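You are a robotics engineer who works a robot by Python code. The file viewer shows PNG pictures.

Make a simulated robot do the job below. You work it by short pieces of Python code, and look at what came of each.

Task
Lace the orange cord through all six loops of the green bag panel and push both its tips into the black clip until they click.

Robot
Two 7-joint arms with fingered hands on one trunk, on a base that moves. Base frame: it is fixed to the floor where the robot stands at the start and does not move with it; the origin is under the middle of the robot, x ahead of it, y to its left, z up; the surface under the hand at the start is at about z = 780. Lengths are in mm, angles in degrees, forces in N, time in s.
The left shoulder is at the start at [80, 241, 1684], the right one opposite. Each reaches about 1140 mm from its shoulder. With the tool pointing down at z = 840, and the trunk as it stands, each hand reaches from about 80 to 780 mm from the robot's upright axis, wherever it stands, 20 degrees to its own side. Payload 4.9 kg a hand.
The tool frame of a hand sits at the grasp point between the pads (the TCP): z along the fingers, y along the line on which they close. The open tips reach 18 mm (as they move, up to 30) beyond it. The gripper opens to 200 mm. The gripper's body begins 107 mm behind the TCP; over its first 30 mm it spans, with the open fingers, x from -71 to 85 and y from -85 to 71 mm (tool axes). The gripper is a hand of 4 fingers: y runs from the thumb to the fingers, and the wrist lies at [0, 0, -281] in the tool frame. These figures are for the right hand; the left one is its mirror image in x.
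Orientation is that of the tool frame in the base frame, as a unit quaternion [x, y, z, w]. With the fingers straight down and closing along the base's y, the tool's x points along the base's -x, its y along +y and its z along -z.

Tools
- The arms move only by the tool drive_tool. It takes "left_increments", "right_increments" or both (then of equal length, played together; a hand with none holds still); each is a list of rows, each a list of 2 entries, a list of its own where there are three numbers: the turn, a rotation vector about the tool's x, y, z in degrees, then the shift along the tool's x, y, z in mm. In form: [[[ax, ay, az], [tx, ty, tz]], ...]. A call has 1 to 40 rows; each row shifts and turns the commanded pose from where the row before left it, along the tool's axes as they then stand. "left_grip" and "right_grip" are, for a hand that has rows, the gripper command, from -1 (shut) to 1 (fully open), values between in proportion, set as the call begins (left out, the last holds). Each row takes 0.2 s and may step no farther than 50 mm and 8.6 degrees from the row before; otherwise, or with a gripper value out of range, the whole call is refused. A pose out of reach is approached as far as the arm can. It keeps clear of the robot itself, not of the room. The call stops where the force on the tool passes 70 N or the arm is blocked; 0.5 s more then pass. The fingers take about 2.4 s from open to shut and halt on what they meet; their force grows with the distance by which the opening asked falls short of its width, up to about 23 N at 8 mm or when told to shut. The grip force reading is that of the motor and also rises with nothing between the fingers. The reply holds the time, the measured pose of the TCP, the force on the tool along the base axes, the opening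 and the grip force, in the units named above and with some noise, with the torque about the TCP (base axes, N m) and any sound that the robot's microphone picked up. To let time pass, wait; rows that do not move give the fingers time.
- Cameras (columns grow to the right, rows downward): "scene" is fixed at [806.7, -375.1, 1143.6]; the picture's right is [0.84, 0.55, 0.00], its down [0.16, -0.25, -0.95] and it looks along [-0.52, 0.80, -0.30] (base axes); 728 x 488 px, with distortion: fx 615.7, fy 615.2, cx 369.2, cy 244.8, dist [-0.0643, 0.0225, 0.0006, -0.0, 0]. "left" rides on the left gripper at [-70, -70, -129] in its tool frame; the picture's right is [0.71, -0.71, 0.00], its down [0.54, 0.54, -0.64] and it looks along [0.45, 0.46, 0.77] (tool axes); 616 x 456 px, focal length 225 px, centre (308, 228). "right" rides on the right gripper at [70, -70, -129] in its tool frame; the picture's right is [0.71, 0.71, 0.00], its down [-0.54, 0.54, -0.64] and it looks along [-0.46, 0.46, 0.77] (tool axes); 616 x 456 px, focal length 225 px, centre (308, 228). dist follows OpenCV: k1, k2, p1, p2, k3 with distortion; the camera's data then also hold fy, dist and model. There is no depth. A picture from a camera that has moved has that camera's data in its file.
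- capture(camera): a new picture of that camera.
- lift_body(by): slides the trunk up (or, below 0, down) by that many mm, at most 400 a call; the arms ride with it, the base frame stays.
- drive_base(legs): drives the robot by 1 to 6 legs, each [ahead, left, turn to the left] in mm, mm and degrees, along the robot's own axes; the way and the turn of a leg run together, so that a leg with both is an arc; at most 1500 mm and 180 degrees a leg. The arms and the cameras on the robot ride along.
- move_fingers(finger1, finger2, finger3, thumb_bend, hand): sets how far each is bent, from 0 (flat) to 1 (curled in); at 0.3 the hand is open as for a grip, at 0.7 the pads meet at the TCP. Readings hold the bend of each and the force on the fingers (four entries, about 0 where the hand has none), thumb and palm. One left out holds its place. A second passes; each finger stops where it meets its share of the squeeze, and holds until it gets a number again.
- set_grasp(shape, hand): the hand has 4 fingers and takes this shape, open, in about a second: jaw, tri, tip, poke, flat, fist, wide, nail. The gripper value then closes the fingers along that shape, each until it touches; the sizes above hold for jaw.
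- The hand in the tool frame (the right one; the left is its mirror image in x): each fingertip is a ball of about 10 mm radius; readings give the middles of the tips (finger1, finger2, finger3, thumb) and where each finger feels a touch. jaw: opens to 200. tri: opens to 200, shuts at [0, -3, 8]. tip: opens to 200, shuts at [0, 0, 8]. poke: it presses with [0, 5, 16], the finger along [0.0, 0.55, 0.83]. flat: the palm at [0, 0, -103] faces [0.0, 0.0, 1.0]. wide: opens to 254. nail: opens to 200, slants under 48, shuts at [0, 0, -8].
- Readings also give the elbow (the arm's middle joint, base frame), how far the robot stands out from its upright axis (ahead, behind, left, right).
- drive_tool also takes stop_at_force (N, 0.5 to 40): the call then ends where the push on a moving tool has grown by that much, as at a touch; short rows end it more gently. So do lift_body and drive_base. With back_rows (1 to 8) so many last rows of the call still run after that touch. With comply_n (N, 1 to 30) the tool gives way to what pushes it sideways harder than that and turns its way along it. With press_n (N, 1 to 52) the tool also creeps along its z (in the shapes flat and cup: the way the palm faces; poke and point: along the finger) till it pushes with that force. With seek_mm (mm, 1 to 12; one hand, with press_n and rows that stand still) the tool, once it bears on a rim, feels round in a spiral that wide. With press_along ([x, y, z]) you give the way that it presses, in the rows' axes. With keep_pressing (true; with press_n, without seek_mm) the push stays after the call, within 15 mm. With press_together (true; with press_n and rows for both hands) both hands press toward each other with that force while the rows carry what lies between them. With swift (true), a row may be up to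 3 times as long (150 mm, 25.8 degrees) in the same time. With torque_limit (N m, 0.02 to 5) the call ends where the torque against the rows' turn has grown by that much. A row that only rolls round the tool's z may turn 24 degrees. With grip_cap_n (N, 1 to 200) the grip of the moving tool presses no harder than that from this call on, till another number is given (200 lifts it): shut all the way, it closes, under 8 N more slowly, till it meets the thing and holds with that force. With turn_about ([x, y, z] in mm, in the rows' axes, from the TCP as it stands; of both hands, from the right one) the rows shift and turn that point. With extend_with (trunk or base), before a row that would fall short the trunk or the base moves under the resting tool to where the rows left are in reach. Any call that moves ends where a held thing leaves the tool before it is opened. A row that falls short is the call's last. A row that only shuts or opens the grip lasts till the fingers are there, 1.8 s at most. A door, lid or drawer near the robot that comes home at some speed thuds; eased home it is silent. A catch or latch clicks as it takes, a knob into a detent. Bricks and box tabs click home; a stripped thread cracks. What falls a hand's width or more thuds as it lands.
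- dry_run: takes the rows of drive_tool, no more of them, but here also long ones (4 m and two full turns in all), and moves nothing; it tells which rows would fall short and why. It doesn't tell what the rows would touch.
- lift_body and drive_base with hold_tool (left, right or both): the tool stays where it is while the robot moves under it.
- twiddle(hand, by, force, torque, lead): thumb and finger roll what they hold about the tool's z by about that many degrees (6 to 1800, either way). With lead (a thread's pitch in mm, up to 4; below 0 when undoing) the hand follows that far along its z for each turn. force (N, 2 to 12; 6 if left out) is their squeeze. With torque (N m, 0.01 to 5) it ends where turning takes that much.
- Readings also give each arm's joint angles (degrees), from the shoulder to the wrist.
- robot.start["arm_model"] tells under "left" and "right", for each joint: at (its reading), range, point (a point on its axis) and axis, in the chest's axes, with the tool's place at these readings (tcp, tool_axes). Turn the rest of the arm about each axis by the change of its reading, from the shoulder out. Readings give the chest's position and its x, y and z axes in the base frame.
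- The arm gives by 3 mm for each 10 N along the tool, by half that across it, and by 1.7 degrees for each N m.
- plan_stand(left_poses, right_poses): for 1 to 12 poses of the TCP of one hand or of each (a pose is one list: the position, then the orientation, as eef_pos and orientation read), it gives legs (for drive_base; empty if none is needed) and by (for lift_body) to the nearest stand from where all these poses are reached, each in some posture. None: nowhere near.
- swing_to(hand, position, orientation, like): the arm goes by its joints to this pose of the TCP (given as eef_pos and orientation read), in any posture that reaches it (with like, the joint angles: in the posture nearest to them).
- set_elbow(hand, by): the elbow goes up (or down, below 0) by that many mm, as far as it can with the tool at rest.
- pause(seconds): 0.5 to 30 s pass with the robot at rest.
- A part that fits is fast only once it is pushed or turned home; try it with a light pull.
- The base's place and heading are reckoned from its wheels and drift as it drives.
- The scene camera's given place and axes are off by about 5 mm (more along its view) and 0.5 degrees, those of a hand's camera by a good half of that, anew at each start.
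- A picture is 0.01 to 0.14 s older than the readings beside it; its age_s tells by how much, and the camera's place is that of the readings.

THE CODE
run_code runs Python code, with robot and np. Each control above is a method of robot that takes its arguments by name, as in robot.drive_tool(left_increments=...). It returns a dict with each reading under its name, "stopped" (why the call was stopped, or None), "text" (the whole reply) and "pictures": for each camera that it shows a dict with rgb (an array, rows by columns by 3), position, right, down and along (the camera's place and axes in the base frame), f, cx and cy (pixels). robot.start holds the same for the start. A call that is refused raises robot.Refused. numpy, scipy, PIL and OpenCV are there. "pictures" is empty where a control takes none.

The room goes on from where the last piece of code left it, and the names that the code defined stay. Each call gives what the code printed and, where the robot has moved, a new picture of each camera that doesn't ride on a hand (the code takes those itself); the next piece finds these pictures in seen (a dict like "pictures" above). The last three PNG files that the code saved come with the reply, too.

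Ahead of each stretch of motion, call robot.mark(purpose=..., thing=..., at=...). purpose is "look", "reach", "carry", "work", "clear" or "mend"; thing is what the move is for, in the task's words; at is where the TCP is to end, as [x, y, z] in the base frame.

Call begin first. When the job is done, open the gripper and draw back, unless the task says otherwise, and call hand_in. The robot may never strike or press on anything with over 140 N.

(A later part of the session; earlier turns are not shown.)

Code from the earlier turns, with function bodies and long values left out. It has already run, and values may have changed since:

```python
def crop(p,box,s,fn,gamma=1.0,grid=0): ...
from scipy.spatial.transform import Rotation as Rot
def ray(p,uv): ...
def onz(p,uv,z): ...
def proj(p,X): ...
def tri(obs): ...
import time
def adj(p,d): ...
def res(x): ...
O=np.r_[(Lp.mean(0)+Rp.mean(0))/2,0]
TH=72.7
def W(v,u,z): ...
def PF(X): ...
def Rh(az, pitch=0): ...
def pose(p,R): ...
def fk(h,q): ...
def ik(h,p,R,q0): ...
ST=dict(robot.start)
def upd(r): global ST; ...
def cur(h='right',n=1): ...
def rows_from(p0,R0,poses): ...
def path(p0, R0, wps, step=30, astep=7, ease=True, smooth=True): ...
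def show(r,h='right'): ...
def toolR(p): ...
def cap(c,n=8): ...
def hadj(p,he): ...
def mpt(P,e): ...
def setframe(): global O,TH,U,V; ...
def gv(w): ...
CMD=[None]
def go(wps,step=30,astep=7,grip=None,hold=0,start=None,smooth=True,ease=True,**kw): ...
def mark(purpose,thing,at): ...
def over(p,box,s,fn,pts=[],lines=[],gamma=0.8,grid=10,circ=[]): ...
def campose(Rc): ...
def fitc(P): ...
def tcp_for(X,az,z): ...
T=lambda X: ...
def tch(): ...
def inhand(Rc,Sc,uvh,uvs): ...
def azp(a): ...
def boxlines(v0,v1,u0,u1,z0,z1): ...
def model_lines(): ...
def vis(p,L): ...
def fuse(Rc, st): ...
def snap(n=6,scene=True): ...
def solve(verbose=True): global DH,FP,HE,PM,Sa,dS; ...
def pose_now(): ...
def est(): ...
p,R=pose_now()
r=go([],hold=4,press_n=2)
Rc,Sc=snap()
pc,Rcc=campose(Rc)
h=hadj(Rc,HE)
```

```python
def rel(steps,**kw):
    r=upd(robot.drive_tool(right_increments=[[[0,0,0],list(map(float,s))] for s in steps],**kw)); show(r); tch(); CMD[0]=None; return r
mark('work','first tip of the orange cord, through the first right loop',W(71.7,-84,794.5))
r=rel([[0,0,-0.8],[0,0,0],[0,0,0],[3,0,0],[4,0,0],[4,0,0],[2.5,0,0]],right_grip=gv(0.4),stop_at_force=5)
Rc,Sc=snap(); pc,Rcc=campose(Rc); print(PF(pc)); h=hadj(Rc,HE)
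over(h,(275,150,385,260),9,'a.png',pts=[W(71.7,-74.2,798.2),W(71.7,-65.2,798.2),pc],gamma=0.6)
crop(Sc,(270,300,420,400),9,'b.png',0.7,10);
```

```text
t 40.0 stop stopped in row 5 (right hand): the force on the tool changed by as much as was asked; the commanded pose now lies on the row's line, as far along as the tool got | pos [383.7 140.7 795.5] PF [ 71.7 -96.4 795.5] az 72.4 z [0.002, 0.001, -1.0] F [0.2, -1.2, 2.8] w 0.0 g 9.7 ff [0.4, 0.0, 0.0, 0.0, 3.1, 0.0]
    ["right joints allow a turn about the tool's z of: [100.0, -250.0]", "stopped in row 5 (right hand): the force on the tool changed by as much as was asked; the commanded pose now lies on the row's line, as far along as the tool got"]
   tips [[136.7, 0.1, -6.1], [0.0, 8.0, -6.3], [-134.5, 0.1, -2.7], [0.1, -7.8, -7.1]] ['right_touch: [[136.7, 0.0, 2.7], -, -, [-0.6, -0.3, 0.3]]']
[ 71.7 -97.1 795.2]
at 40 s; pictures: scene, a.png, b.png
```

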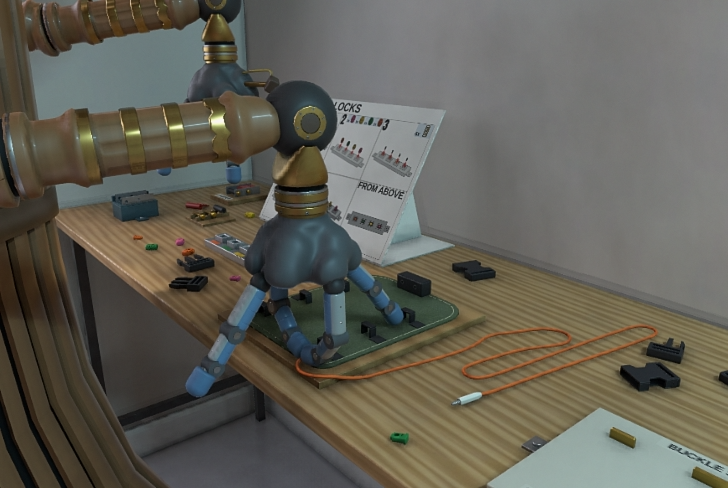

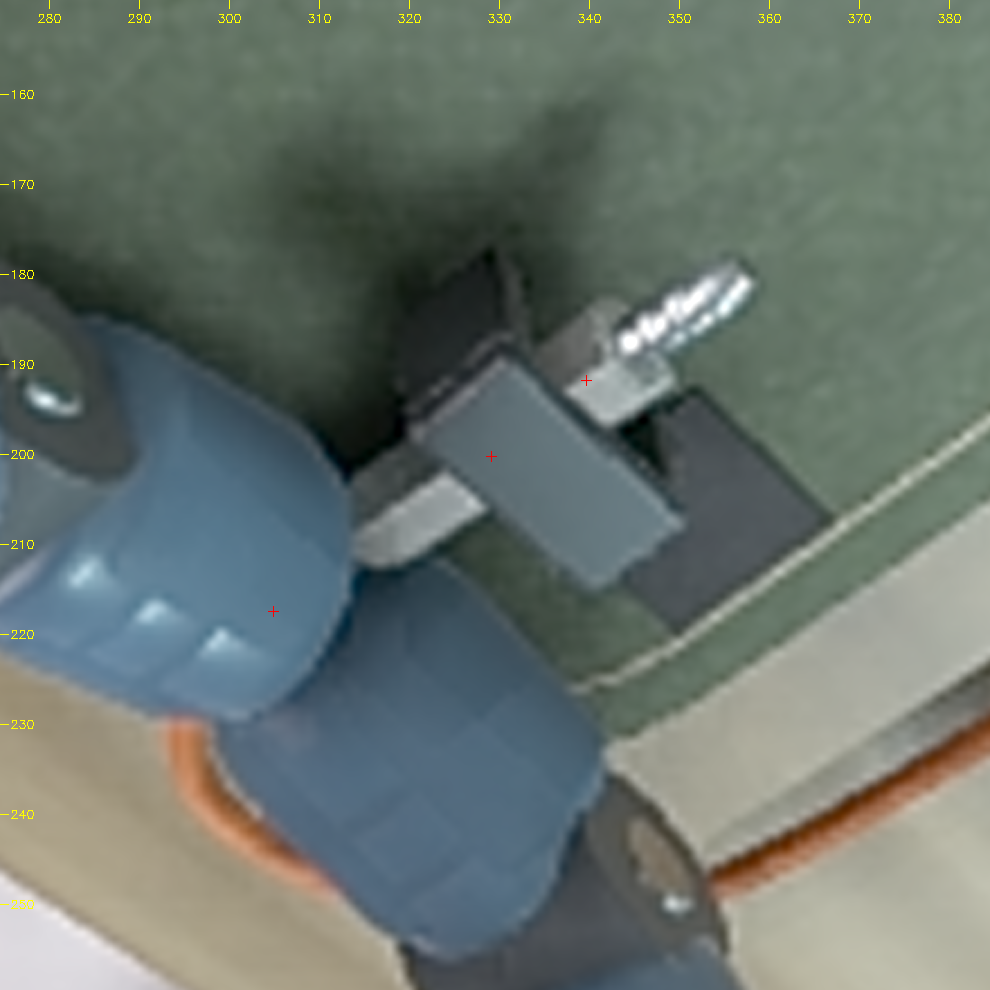

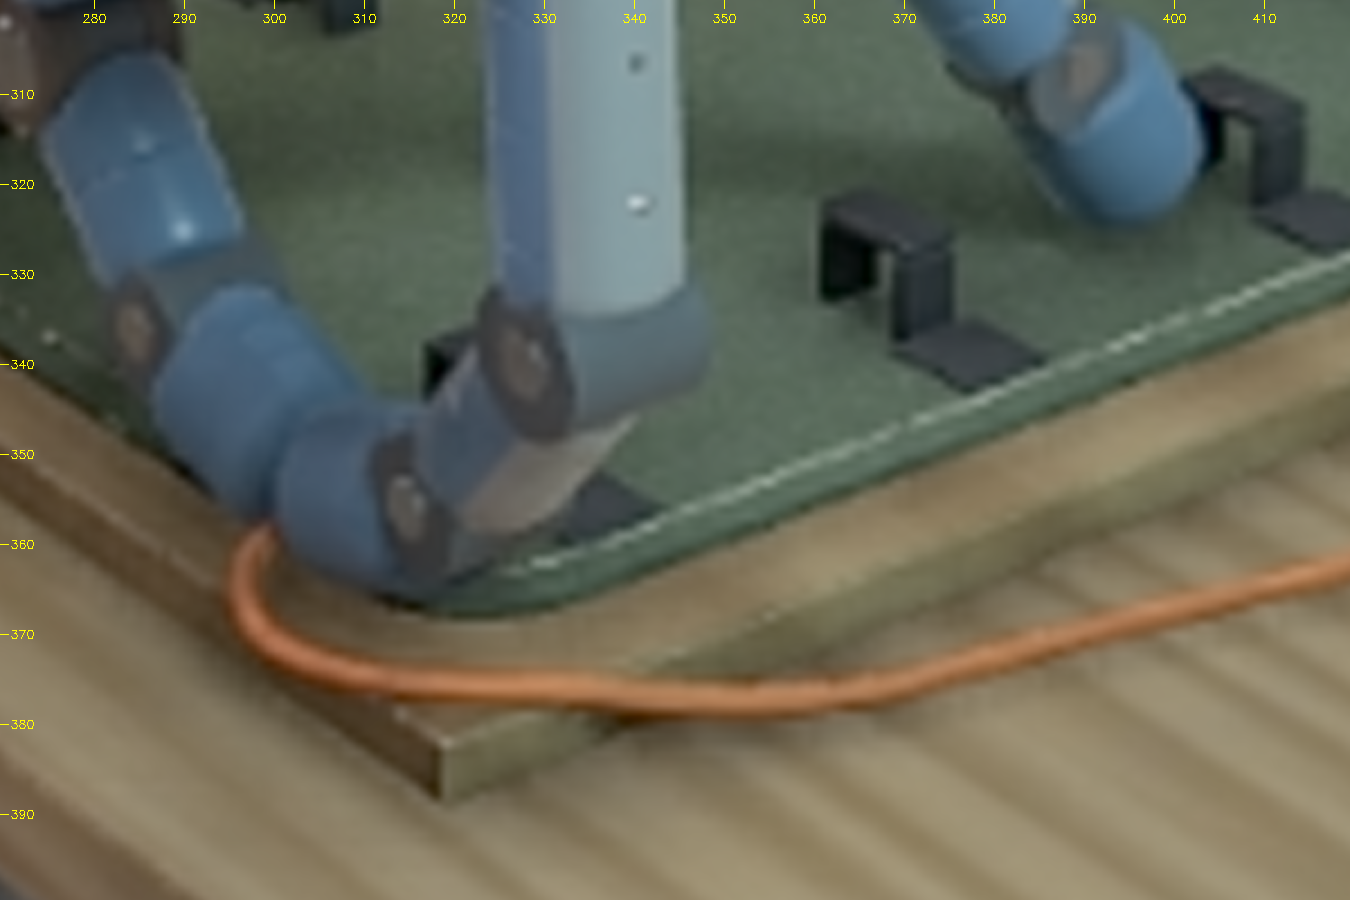

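```python
r=rel([[0.5,0,-1.6],[4,0,-0.2],[4,0,0],[4,0,0]],stop_at_force=6)
Rc,Sc=snap(); pc,Rcc=campose(Rc); print(PF(pc)); h=hadj(Rc,HE)
over(h,(275,150,385,260),9,'a.png',pts=[W(71.7,-74.2,798.2),W(71.7,-65.2,798.2),pc],gamma=0.6)
crop(Sc,(270,300,420,400),9,'b.png',0.7,10);
```

```text
t 41.4 stop stopped in row 4 (right hand): the force on the tool changed by as much as was asked; the commanded pose now lies on the row's line, as far along as the tool got | pos [387.4 150.8 800.6] PF [ 72.2 -85.7 800.6] az 72.5 z [0.011, 0.025, -1.0] F [0.1, 3.1, 3.8] w 0.0 g 10.1 ff [4.7, 0.0, 0.0, 0.1, 0.0, 0.1]
    ["right joints allow a turn about the tool's z of: [100.0, -250.0]", "stopped in row 4 (right hand): the force on the tool changed by as much as was asked; the commanded pose now lies on the row's line, as far along as the tool got"]
   tips [[122.4, 0.0, 1.7], [0.0, 8.0, -6.3], [-122.8, 0.8, 4.1], [0.1, -7.8, -7.1]] ['right_touch: [[122.8, 0.1, 10.5], -, -, -]']
[ 73.1 -86.4 800.1]
at 42 s; pictures: scene, a.png, b.png
```

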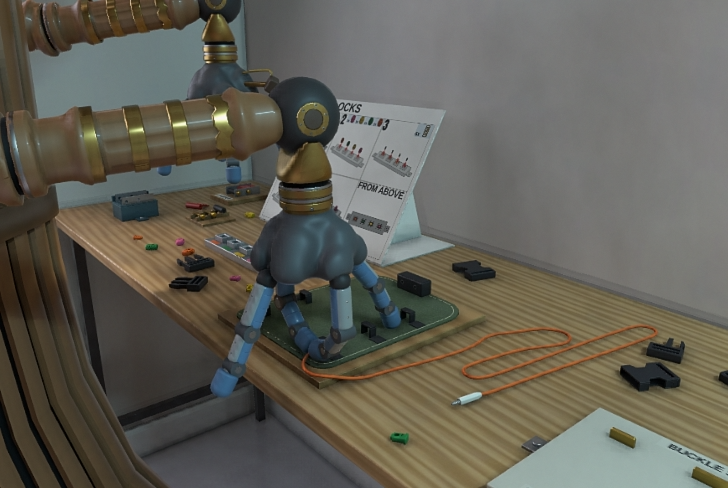

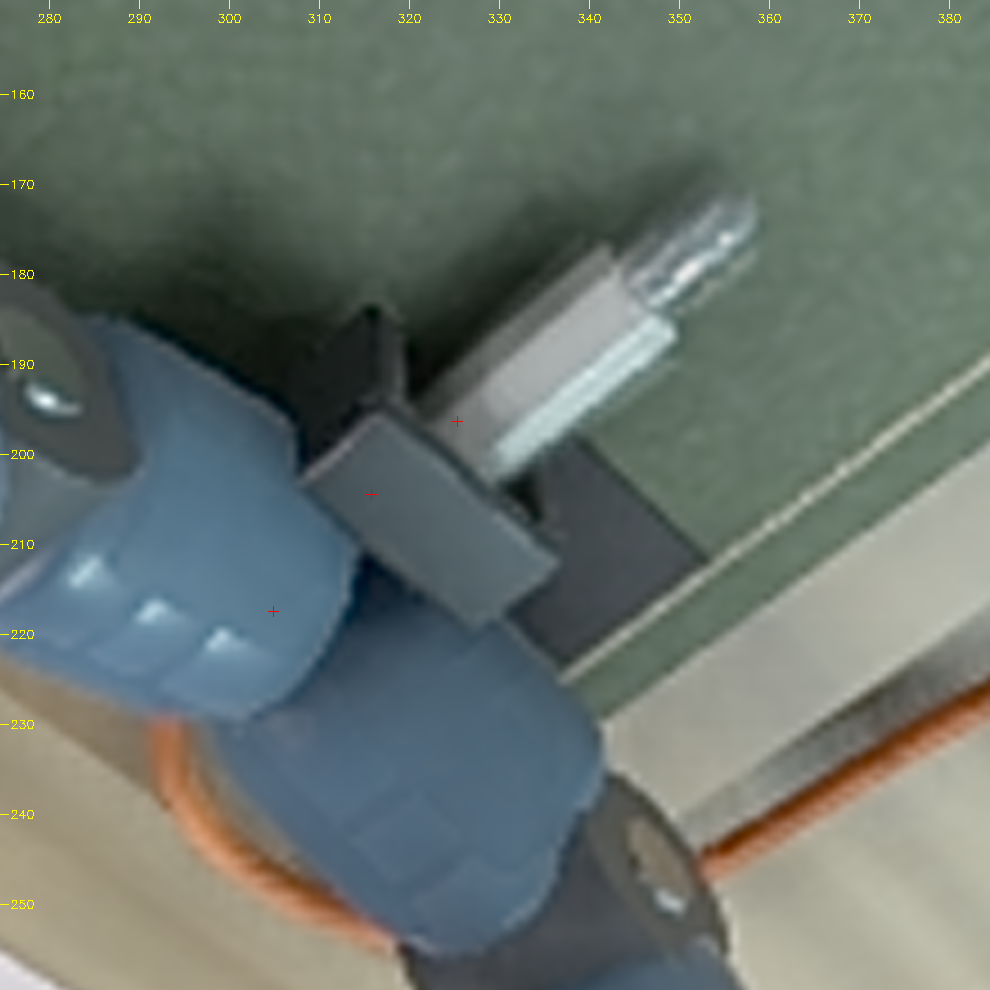

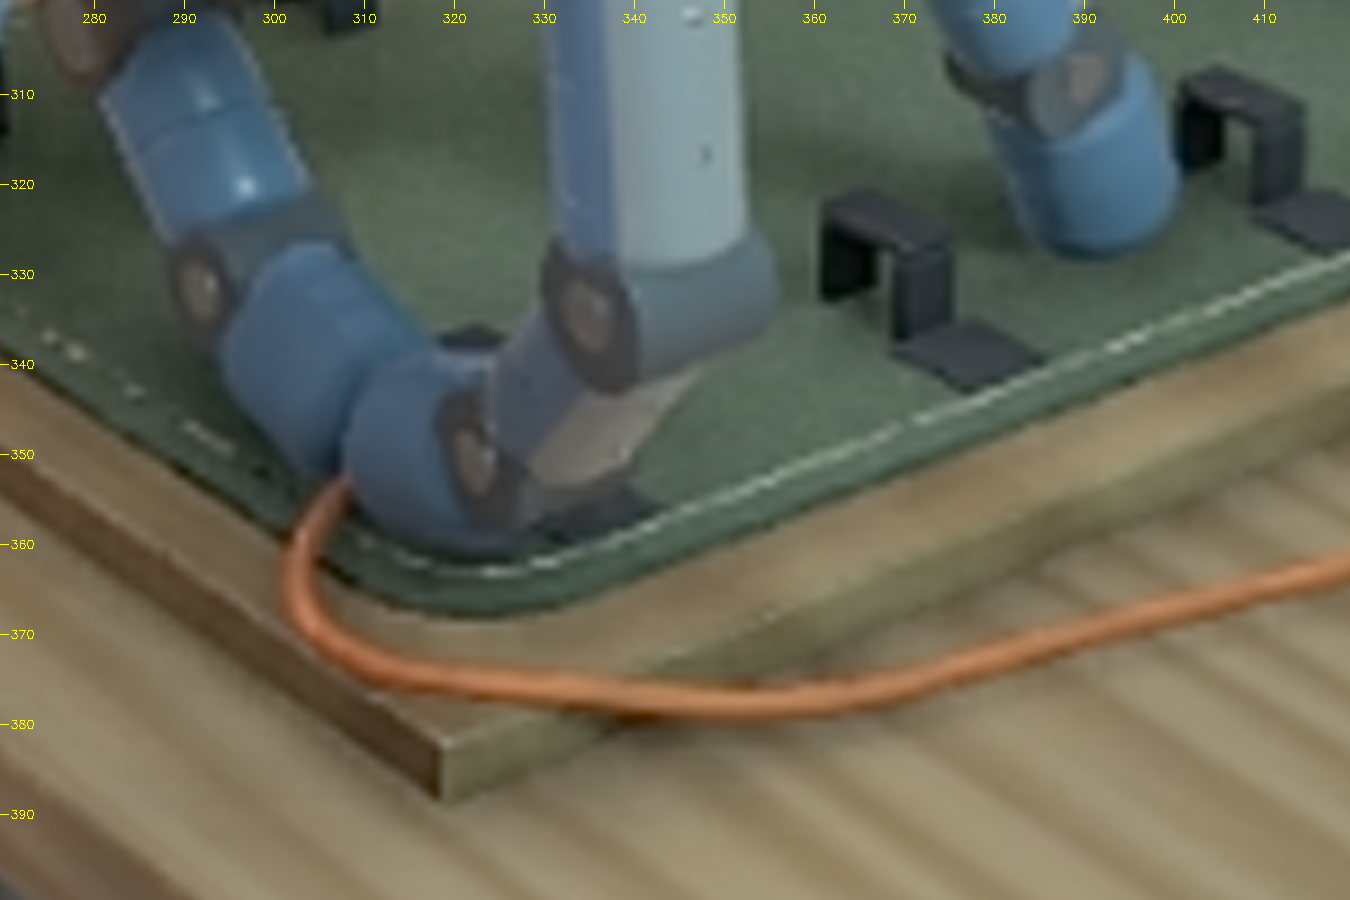

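```python
p,R=pose_now(); print(PF(p))
mark('reach','first tip of the orange cord, beyond the first right loop',W(71.7,-54.5,794))
r=rel([[0,0,0]]*2,right_grip=gv(14))
p,R=pose_now(); print(PF(p))
Rg=Rh(TH,-4)
r=go([(W(71.7,-85,810),Rh(TH,-2)),(W(71.7,-72,815),Rg),(W(71.7,-57,812),Rg),(W(71.7,-54,804),Rg)],step=9,start=(p,R)); tch()
Rc,Sc=snap(); pc,Rcc=campose(Rc); print(PF(pc)); h=hadj(Rc,HE)
over(h,(255,160,365,270),9,'a.png',pts=[W(71.7,-74.2,796),W(71.7,-65.2,796),np.r_[pc[:2],796]],gamma=0.6)
crop(Sc,(270,300,420,400),9,'b.png',0.7,10);
```

```text
[ 73.1 -86.4 800.1]
t 44.5 stop None | pos [388.9 151.7 799.6] PF [ 73.4 -84.3 799.6] az 72.5 z [0.014, 0.032, -0.999] F [0.4, 0.1, -0.8] w 14.4 g 0.1 ff [0.0, 0.0, 0.1, 0.0, 0.0, 0.0]
    ["right joints allow a turn about the tool's z of: [100.0, -250.0]"]
   tips [[146.0, 0.7, -13.3], [0.3, 17.4, -7.2], [-146.1, -0.7, -13.2], [0.6, -16.9, -7.5]] []
[ 73.4 -84.7 799.6]
t 47.1 stop None | pos [394.6 179.4 799.1] PF [ 70.6 -56.2 799.1] az 72.6 z [0.006, 0.029, -1.0] F [-0.3, -0.3, 0.2] w 13.4 g 0.0 ff [0.0, 0.0, 0.1, 0.0, 0.0, 0.0]
    ["right joints allow a turn about the tool's z of: [100.0, -250.0]"]
   rows 7 err [-1.7 -1.8 -4.9] [-2.15, 0.86, -0.06]
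   tips [[145.5, -0.5, -12.5], [-0.2, 17.1, -7.6], [-146.1, -0.7, -13.2], [0.6, -16.9, -7.5]] []
[ 70.3 -55.6 799.6]
at 47 s; pictures: scene, a.png, b.png
```

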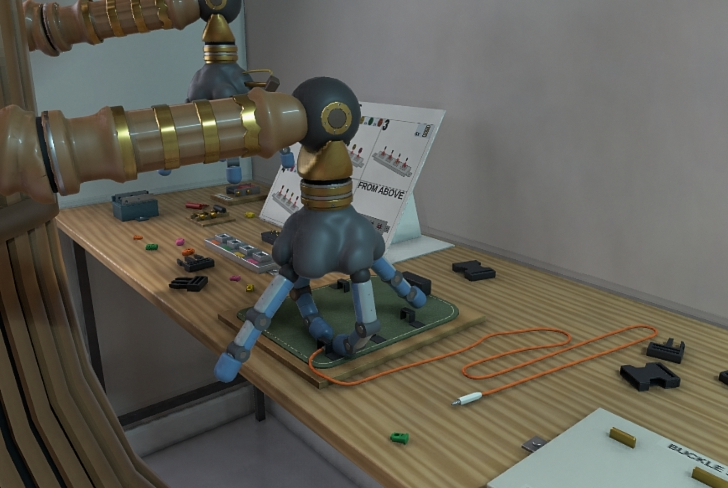

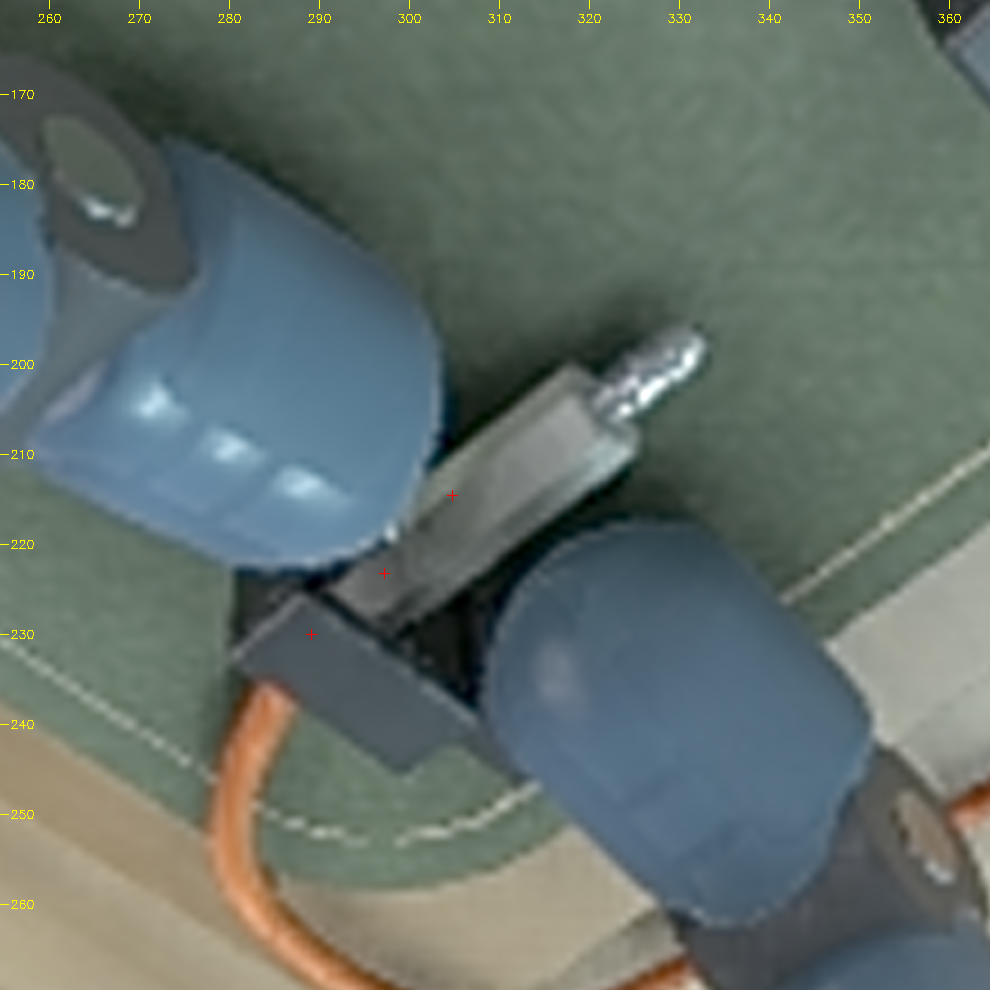

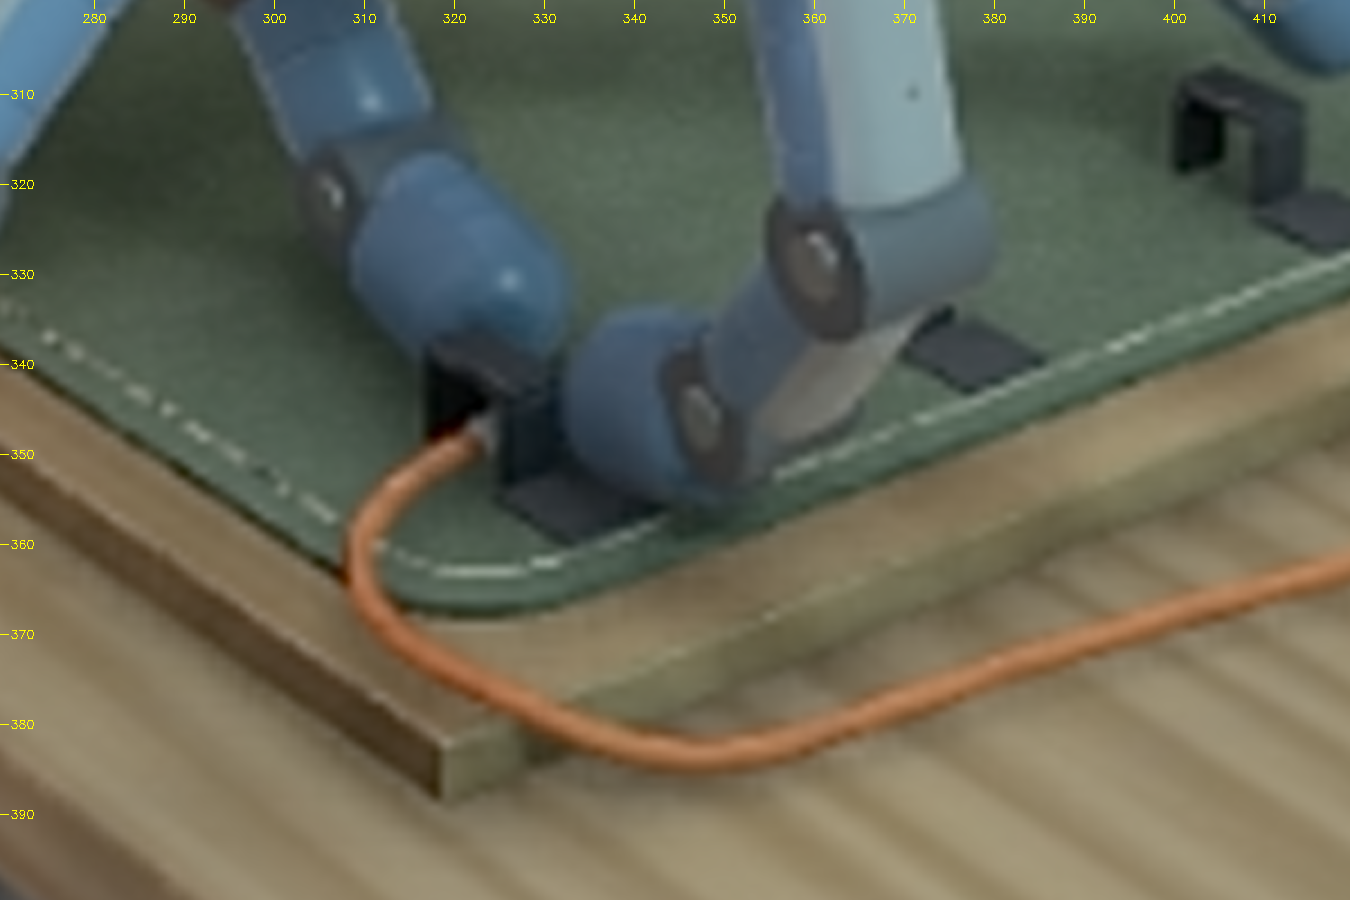

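```python
import re as RE, ast
def drytips(shift):
    t=robot.dry_run(right_increments=[[[0,0,0],list(map(float,shift))]])['text']
    m=RE.search(r'right fingertips at the last pose[^:]*: (\[\[.*?\]\])',t); return np.array(ast.literal_eval(m.group(1)))
def cmdpose():
    tt=np.array(ST['right_fingertips']); A=[];B=[]
    for s in ([0.3,0.2,-0.4],[60.1,0.5,-40.3],[-40.6,50.2,-60.7],[10.4,-60.8,-90.2]):
        A.append(tt+s); B.append(drytips(s))
    A=np.vstack(A);B=np.vstack(B); R,rs=Rot.align_vectors(B-B.mean(0),A-A.mean(0))
    return B.mean(0)-R.apply(A.mean(0)),R,rs/np.sqrt(len(A))
t0=time.time(); p,R,e=cmdpose(); print(PF(p),np.round(R.as_matrix()[:,2],3).tolist(),e,time.time()-t0)
print(PF(pose_now()[0]),np.round(pose_now()[1].as_matrix()[:,2],3).tolist())
print(PF(onz(h,(332.6,196.8),795.6)),PF(onz(h,(321.3,205.3),795.6)))
```

```text
[ 70.3 -56.8 799.4] [0.007, 0.033, -0.999] 0.7235572758458904 0.4969348907470703
[ 70.3 -55.6 799.6] [0.007, 0.029, -1.0]
[ 73.8 -31.9 795.6] [ 73.3 -42.  795.6]
at 47 s; pictures: scene
```

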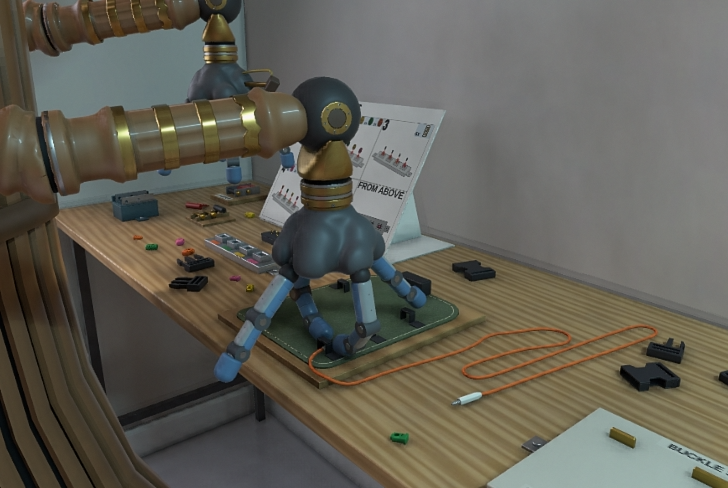

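```python
def go(wps,step=30,astep=7,grip=None,hold=0,start=None,smooth=True,ease=True,pre=0,**kw):
    p0,R0=start if start is not None else cmdpose()[:2]
    ps_=path(p0,R0,wps,step,astep,ease,smooth) if wps else []
    z=[[[0,0,0],[0,0,0]]]; rows=z*pre+rows_from(p0,R0,ps_)+z*hold
    if grip is not None: kw['right_grip']=grip
    r=upd(robot.drive_tool(right_increments=rows,**kw)); show(r); tch()
    if wps:
        p,R=cur(); print('   rows',len(rows),'err',PF(p)-PF(wps[-1][0]),np.round(np.degrees((R*wps[-1][1].inv()).as_rotvec()),2).tolist())
    return r
def show(r,h='right'):
    p,R=np.array(r[h+'_eef_pos']),Rot.from_quat(r[h+'_orientation']); m=R.as_matrix()
    print('t',r['time_s'],'| PF',PF(p),'head %.1f'%(((np.degrees(np.arctan2(m[1,0],m[0,0]))-TH)+180)%360-180),'pitch %.1f'%-np.degrees(np.arcsin(m[2,0])),'Fvuz',PF(np.array(r.get(h+'_mean force',r[h+'_force']))+O),'w',r[h+'_width'],'g',r[h+'_grip_force'],'ff',r[h+'_finger forces'])
    extra=[l for l in r['text'].split('\n') if not l.startswith(('left','right','time_s','trunk travel','robot x','stands out','chest'))]
    if extra: print('   ',extra)
Rg=Rh(TH,-3)
r=go([(W(72.8,-52.5,794.3),Rg)],step=3)
r=go([],hold=4,grip=gv(2.2))
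Rc,Sc=snap(); pc,Rcc=campose(Rc); print(PF(pc)); h=hadj(Rc,HE)
over(h,(255,160,365,270),9,'a.png',pts=[np.r_[pc[:2],796]],gamma=0.6)
crop(Sc,(270,280,440,400),8,'b.png',0.7,10);
```

```text
t 48.1 | PF [ 73.1 -52.3 794.8] head -0.1 pitch -2.7 Fvuz [-0.6  0.5  0.3] w 14.8 g 0.0 ff [0.0, 0.0, 0.0, 0.1, 0.3, 0.0]
   tips [[145.5, -0.5, -12.5], [0.1, 16.8, -8.2], [-146.1, -0.7, -13.2], [0.6, -16.9, -7.5]] []
   rows 4 err [0.3 0.2 0.5] [-0.28, 0.09, -0.07]
t 49.8 | PF [ 73.  -51.1 795.4] head -0.1 pitch -3.2 Fvuz [-0.   0.4  1.1] w 0.8 g 10.4 ff [3.3, 8.7, 0.1, 0.0, 8.6, 0.0]
   tips [[136.9, 0.4, -6.2], [-0.1, 9.9, -7.6], [-126.1, -0.1, 1.3], [0.2, -10.0, -7.6]] ['right_touch: [[126.7, -0.1, -6.9], [2.9, 2.6, -2.0], -, [2.5, -3.4, -2.4]]']
[ 72.8 -51.7 795.7]
at 50 s; pictures: scene, a.png, b.png
```

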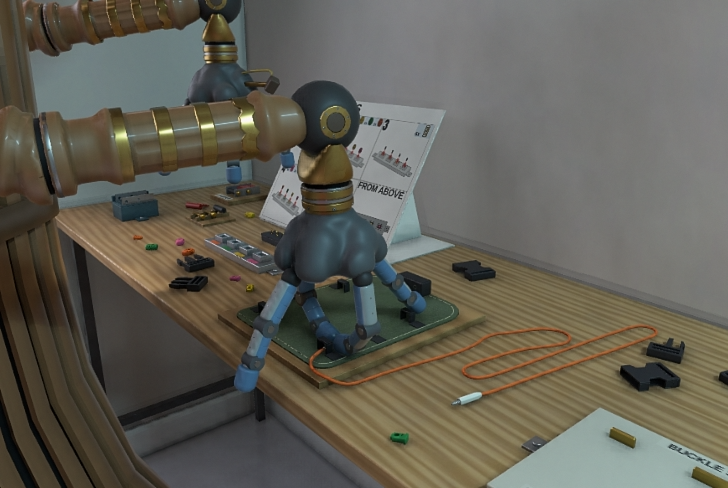

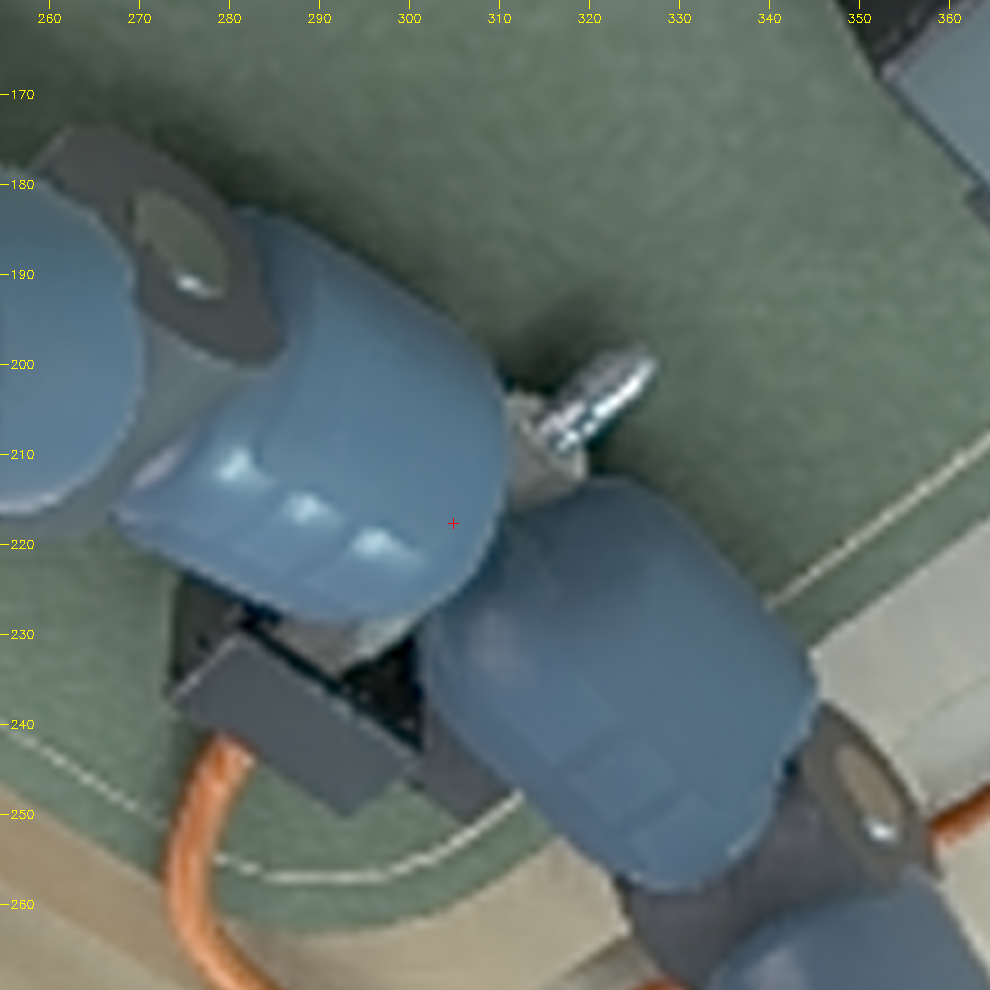

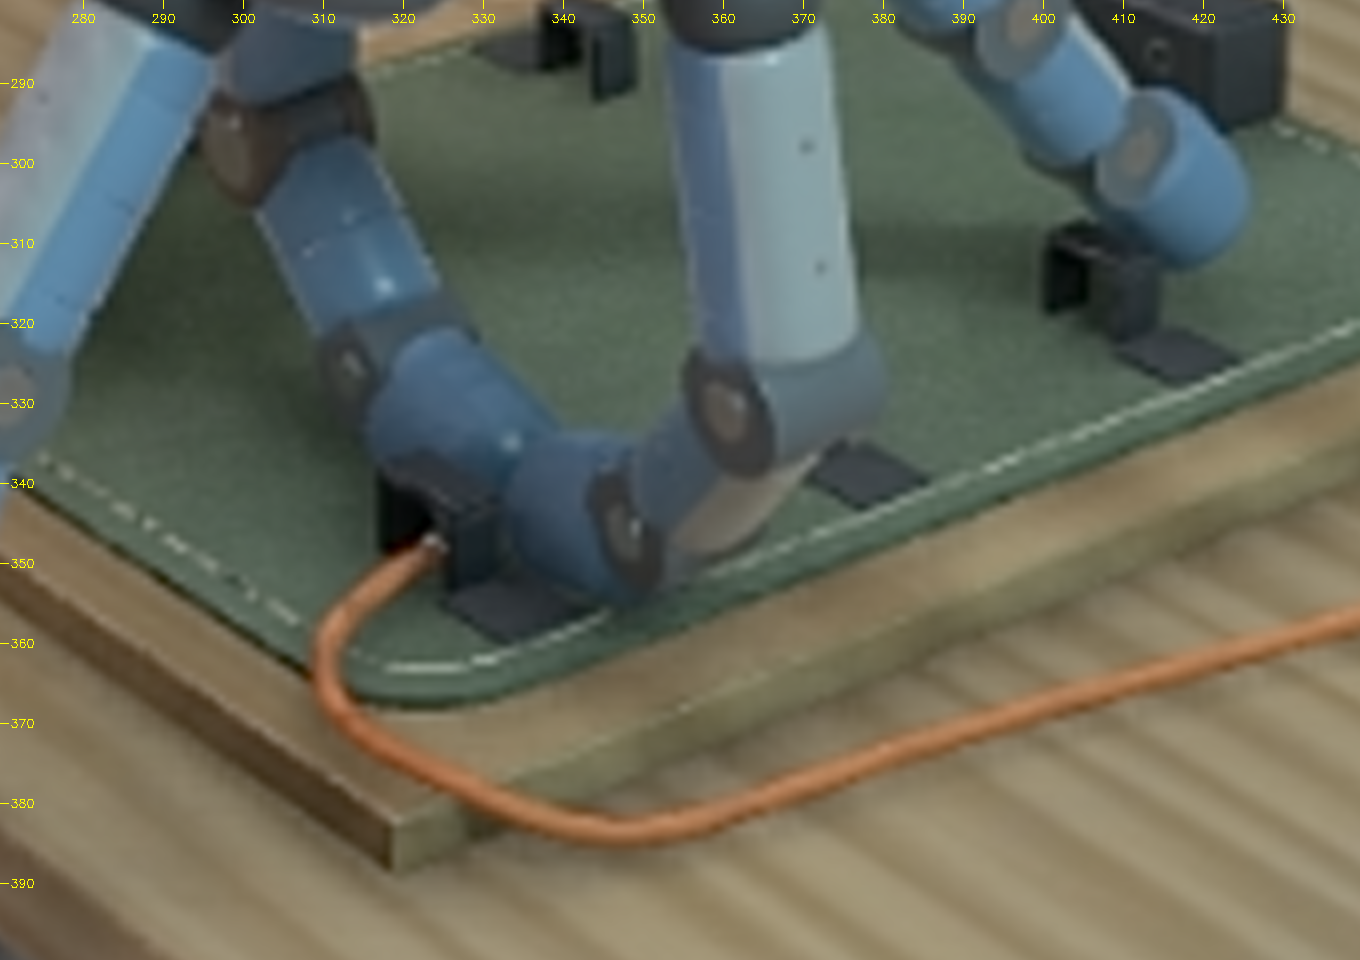

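```python
r=upd(robot.move_fingers(finger1=0,finger3=0,hand='right')); show(r); tch(); print(r['right_bend'])
```

```text
t 50.8 | PF [ 71.8 -52.5 795. ] head 0.0 pitch -3.1 Fvuz [-0.2  1.8  2.3] w 124.2 g 9.8 ff [1.1, 9.4, 0.1, 0.1, 9.3, 0.1]
   tips [[138.8, 0.2, -6.7], [0.4, 9.9, -8.9], [-130.1, 0.5, -3.8], [0.4, -8.5, -8.0]] ['right_touch: [[128.5, 0.4, -7.6], [2.3, 3.2, -2.2], -, [3.3, -3.2, -1.8]]']
[0.0, 0.75, 0.16, 0.65]
at 51 s; pictures: scene
```

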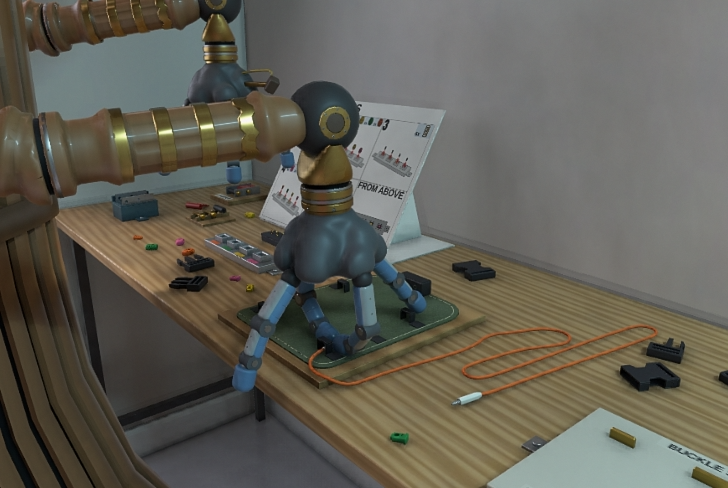

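```python
wps=[(W(72,-42,799),Rh(TH+2,-3)),(W(58,-30,814),Rh(TH+14,-3)),(W(10,-32,821),Rh(TH+32,-2)),(W(-50,-44,821),Rh(TH+28,-2)),(W(-92,-48,821),Rh(TH+10,-2)),(W(-80,-38,818),Rh(TH+2,-2)),(W(-71.7,-31,806),Rh(TH,-2))]
mark('carry','first tip of the orange cord, across to the second left loop',wps[-1][0])
r=go(wps,step=14,astep=5)
Rc,Sc=snap(); pc,Rcc=campose(Rc); print(PF(pc)); h=hadj(Rc,HE)
over(h,(250,120,410,280),7,'a.png',pts=[W(-71.7,-4.5,798.5),W(-71.7,4.5,798.5)],lines=vis(h,model_lines()),gamma=0.6)
crop(Sc,(220,250,480,400),6,'b.png',0.7,10);
```

```text
t 55.0 | PF [-70.5 -31.3 806.3] head 0.2 pitch -1.5 Fvuz [ 0.6 -0.   0.7] w 122.7 g 9.1 ff [0.0, 9.3, 0.0, 0.0, 9.2, 0.1]
   tips [[137.0, -0.1, -5.6], [0.1, 9.4, -8.0], [-139.4, 0.1, -8.2], [0.4, -8.5, -8.0]] ['right_touch: [-, [-0.2, 3.0, -1.5], -, [0.0, -2.8, -2.1]]']
   rows 19 err [ 1.2 -0.3  0.3] [-0.4, 0.28, 0.19]
[-70.4 -32.  806. ]
at 55 s; pictures: scene, a.png, b.png
```

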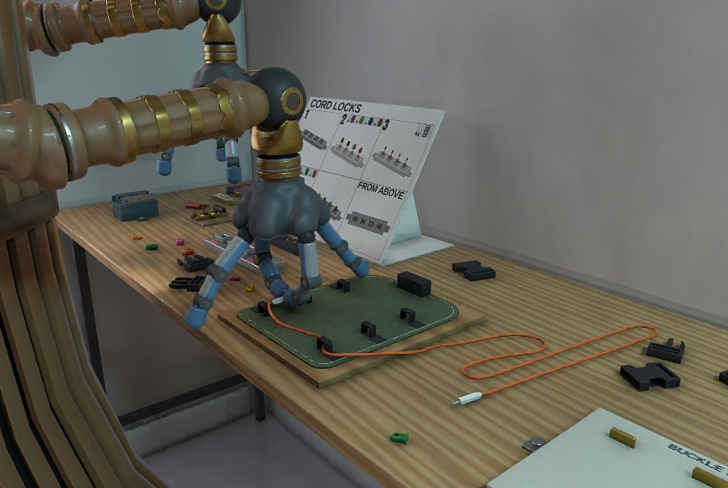

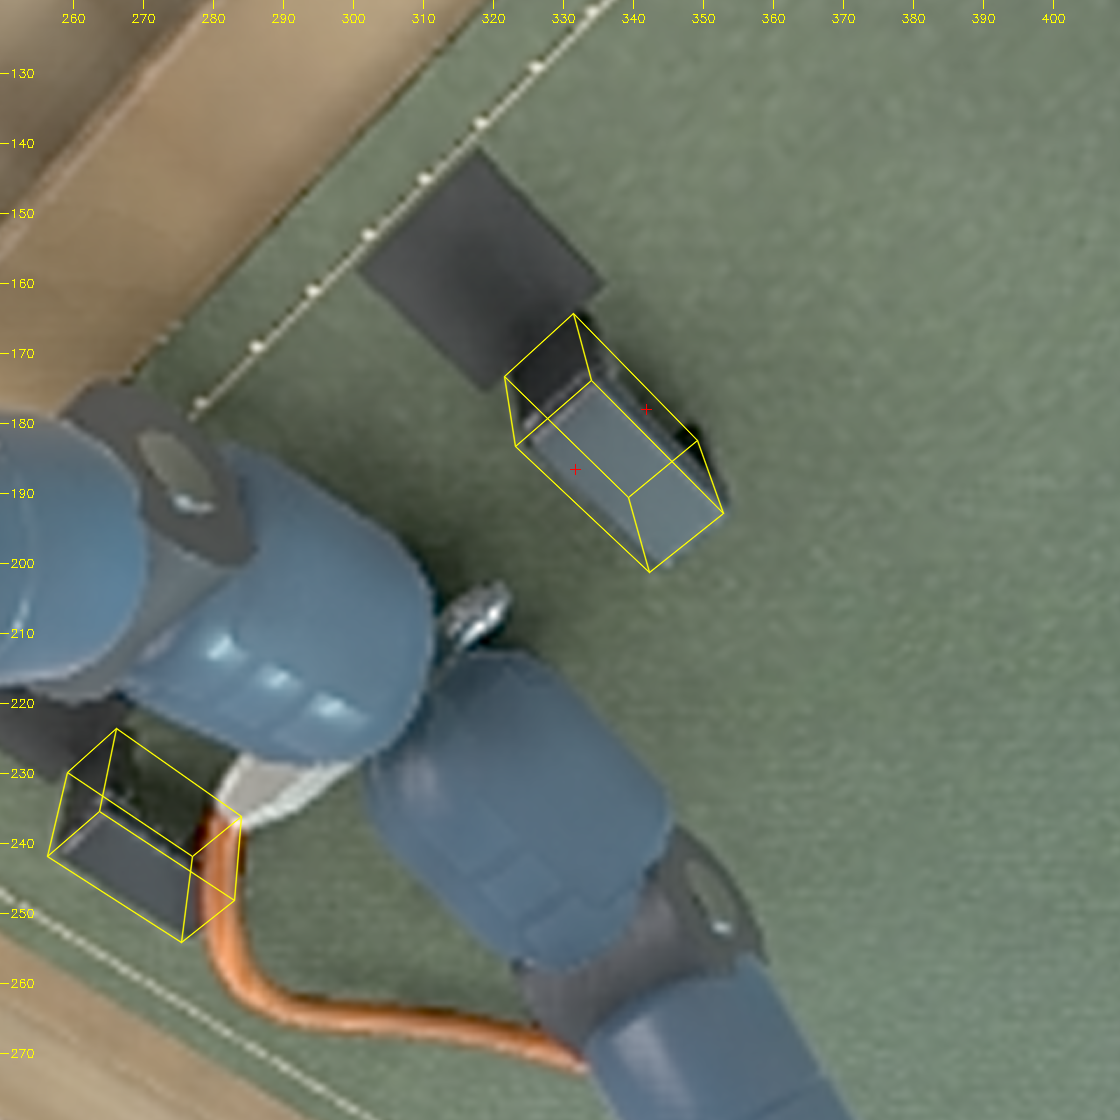

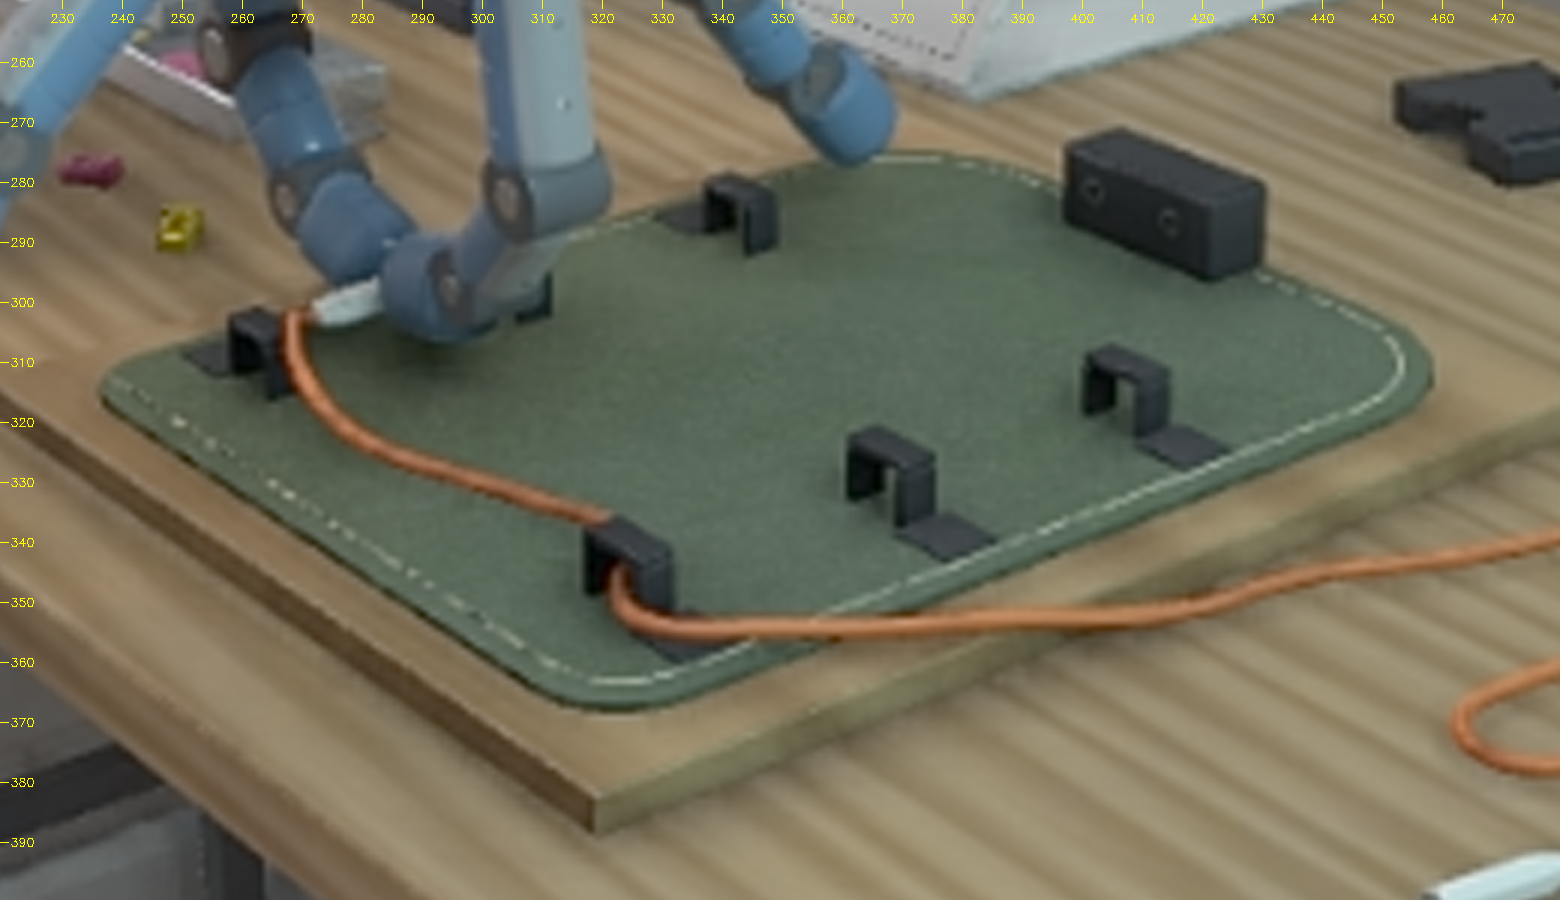

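```python
def toolpt(h,Rc,uv,zt=0.0):
    pc,Rcc=campose(Rc); o,d=ray(h,uv); o=Rcc.inv().apply(o-pc); d=Rcc.inv().apply(d); return o+d*(zt-o[2])/d[2]
print(toolpt(h,Rc,(322.3,203.3),0),toolpt(h,Rc,(282,236.3),0))
mark('carry','first tip of the orange cord, into the second left loop',W(-71.7,-14.5,797))
Rg=Rh(TH,-1.5)
r=go([(W(-72,-24,798.5),Rg),(W(-72,-14,797),Rg)],step=5,stop_at_force=4)
r=go([],hold=1,grip=gv(12))
Rc,Sc=snap(); pc,Rcc=campose(Rc); print(PF(pc)); h=hadj(Rc,HE)
over(h,(250,160,370,280),8,'a.png',pts=[W(-71.7,-4.5,796),W(-71.7,4.5,796)],gamma=0.6)
crop(Sc,(240,265,370,360),10,'b.png',0.7,10);
```

```text
[16.9 -0.   0. ] [-25.1   0.2   0. ]
t 56.5 | PF [-72.7 -14.6 795.8] head 0.3 pitch -1.6 Fvuz [-0.4 -1.3  0.3] w 122.7 g 9.7 ff [0.0, 9.9, 0.0, 0.0, 9.3, 0.0]
   tips [[137.0, -0.1, -5.6], [0.1, 9.4, -8.0], [-139.4, 0.1, -8.2], [0.4, -8.5, -8.0]] ['right_touch: [-, [0.7, 2.8, -2.7], -, [-0.4, -2.5, -2.5]]']
   rows 6 err [-0.7 -0.6 -1.2] [0.05, -0.03, 0.25]
t 58.0 | PF [-72.7 -14.5 796. ] head 0.3 pitch -1.7 Fvuz [ 0.  -0.3  0. ] w 12.6 g 0.0 ff [0.1, 0.0, 0.0, 0.0, 0.0, 0.0]
   tips [[140.8, 0.2, -8.5], [-0.3, 15.7, -7.5], [-144.8, 0.0, -12.9], [0.3, -14.8, -7.9]] []
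[-72.7 -14.1 796.2]
at 58 s; pictures: scene, a.png, b.png
```

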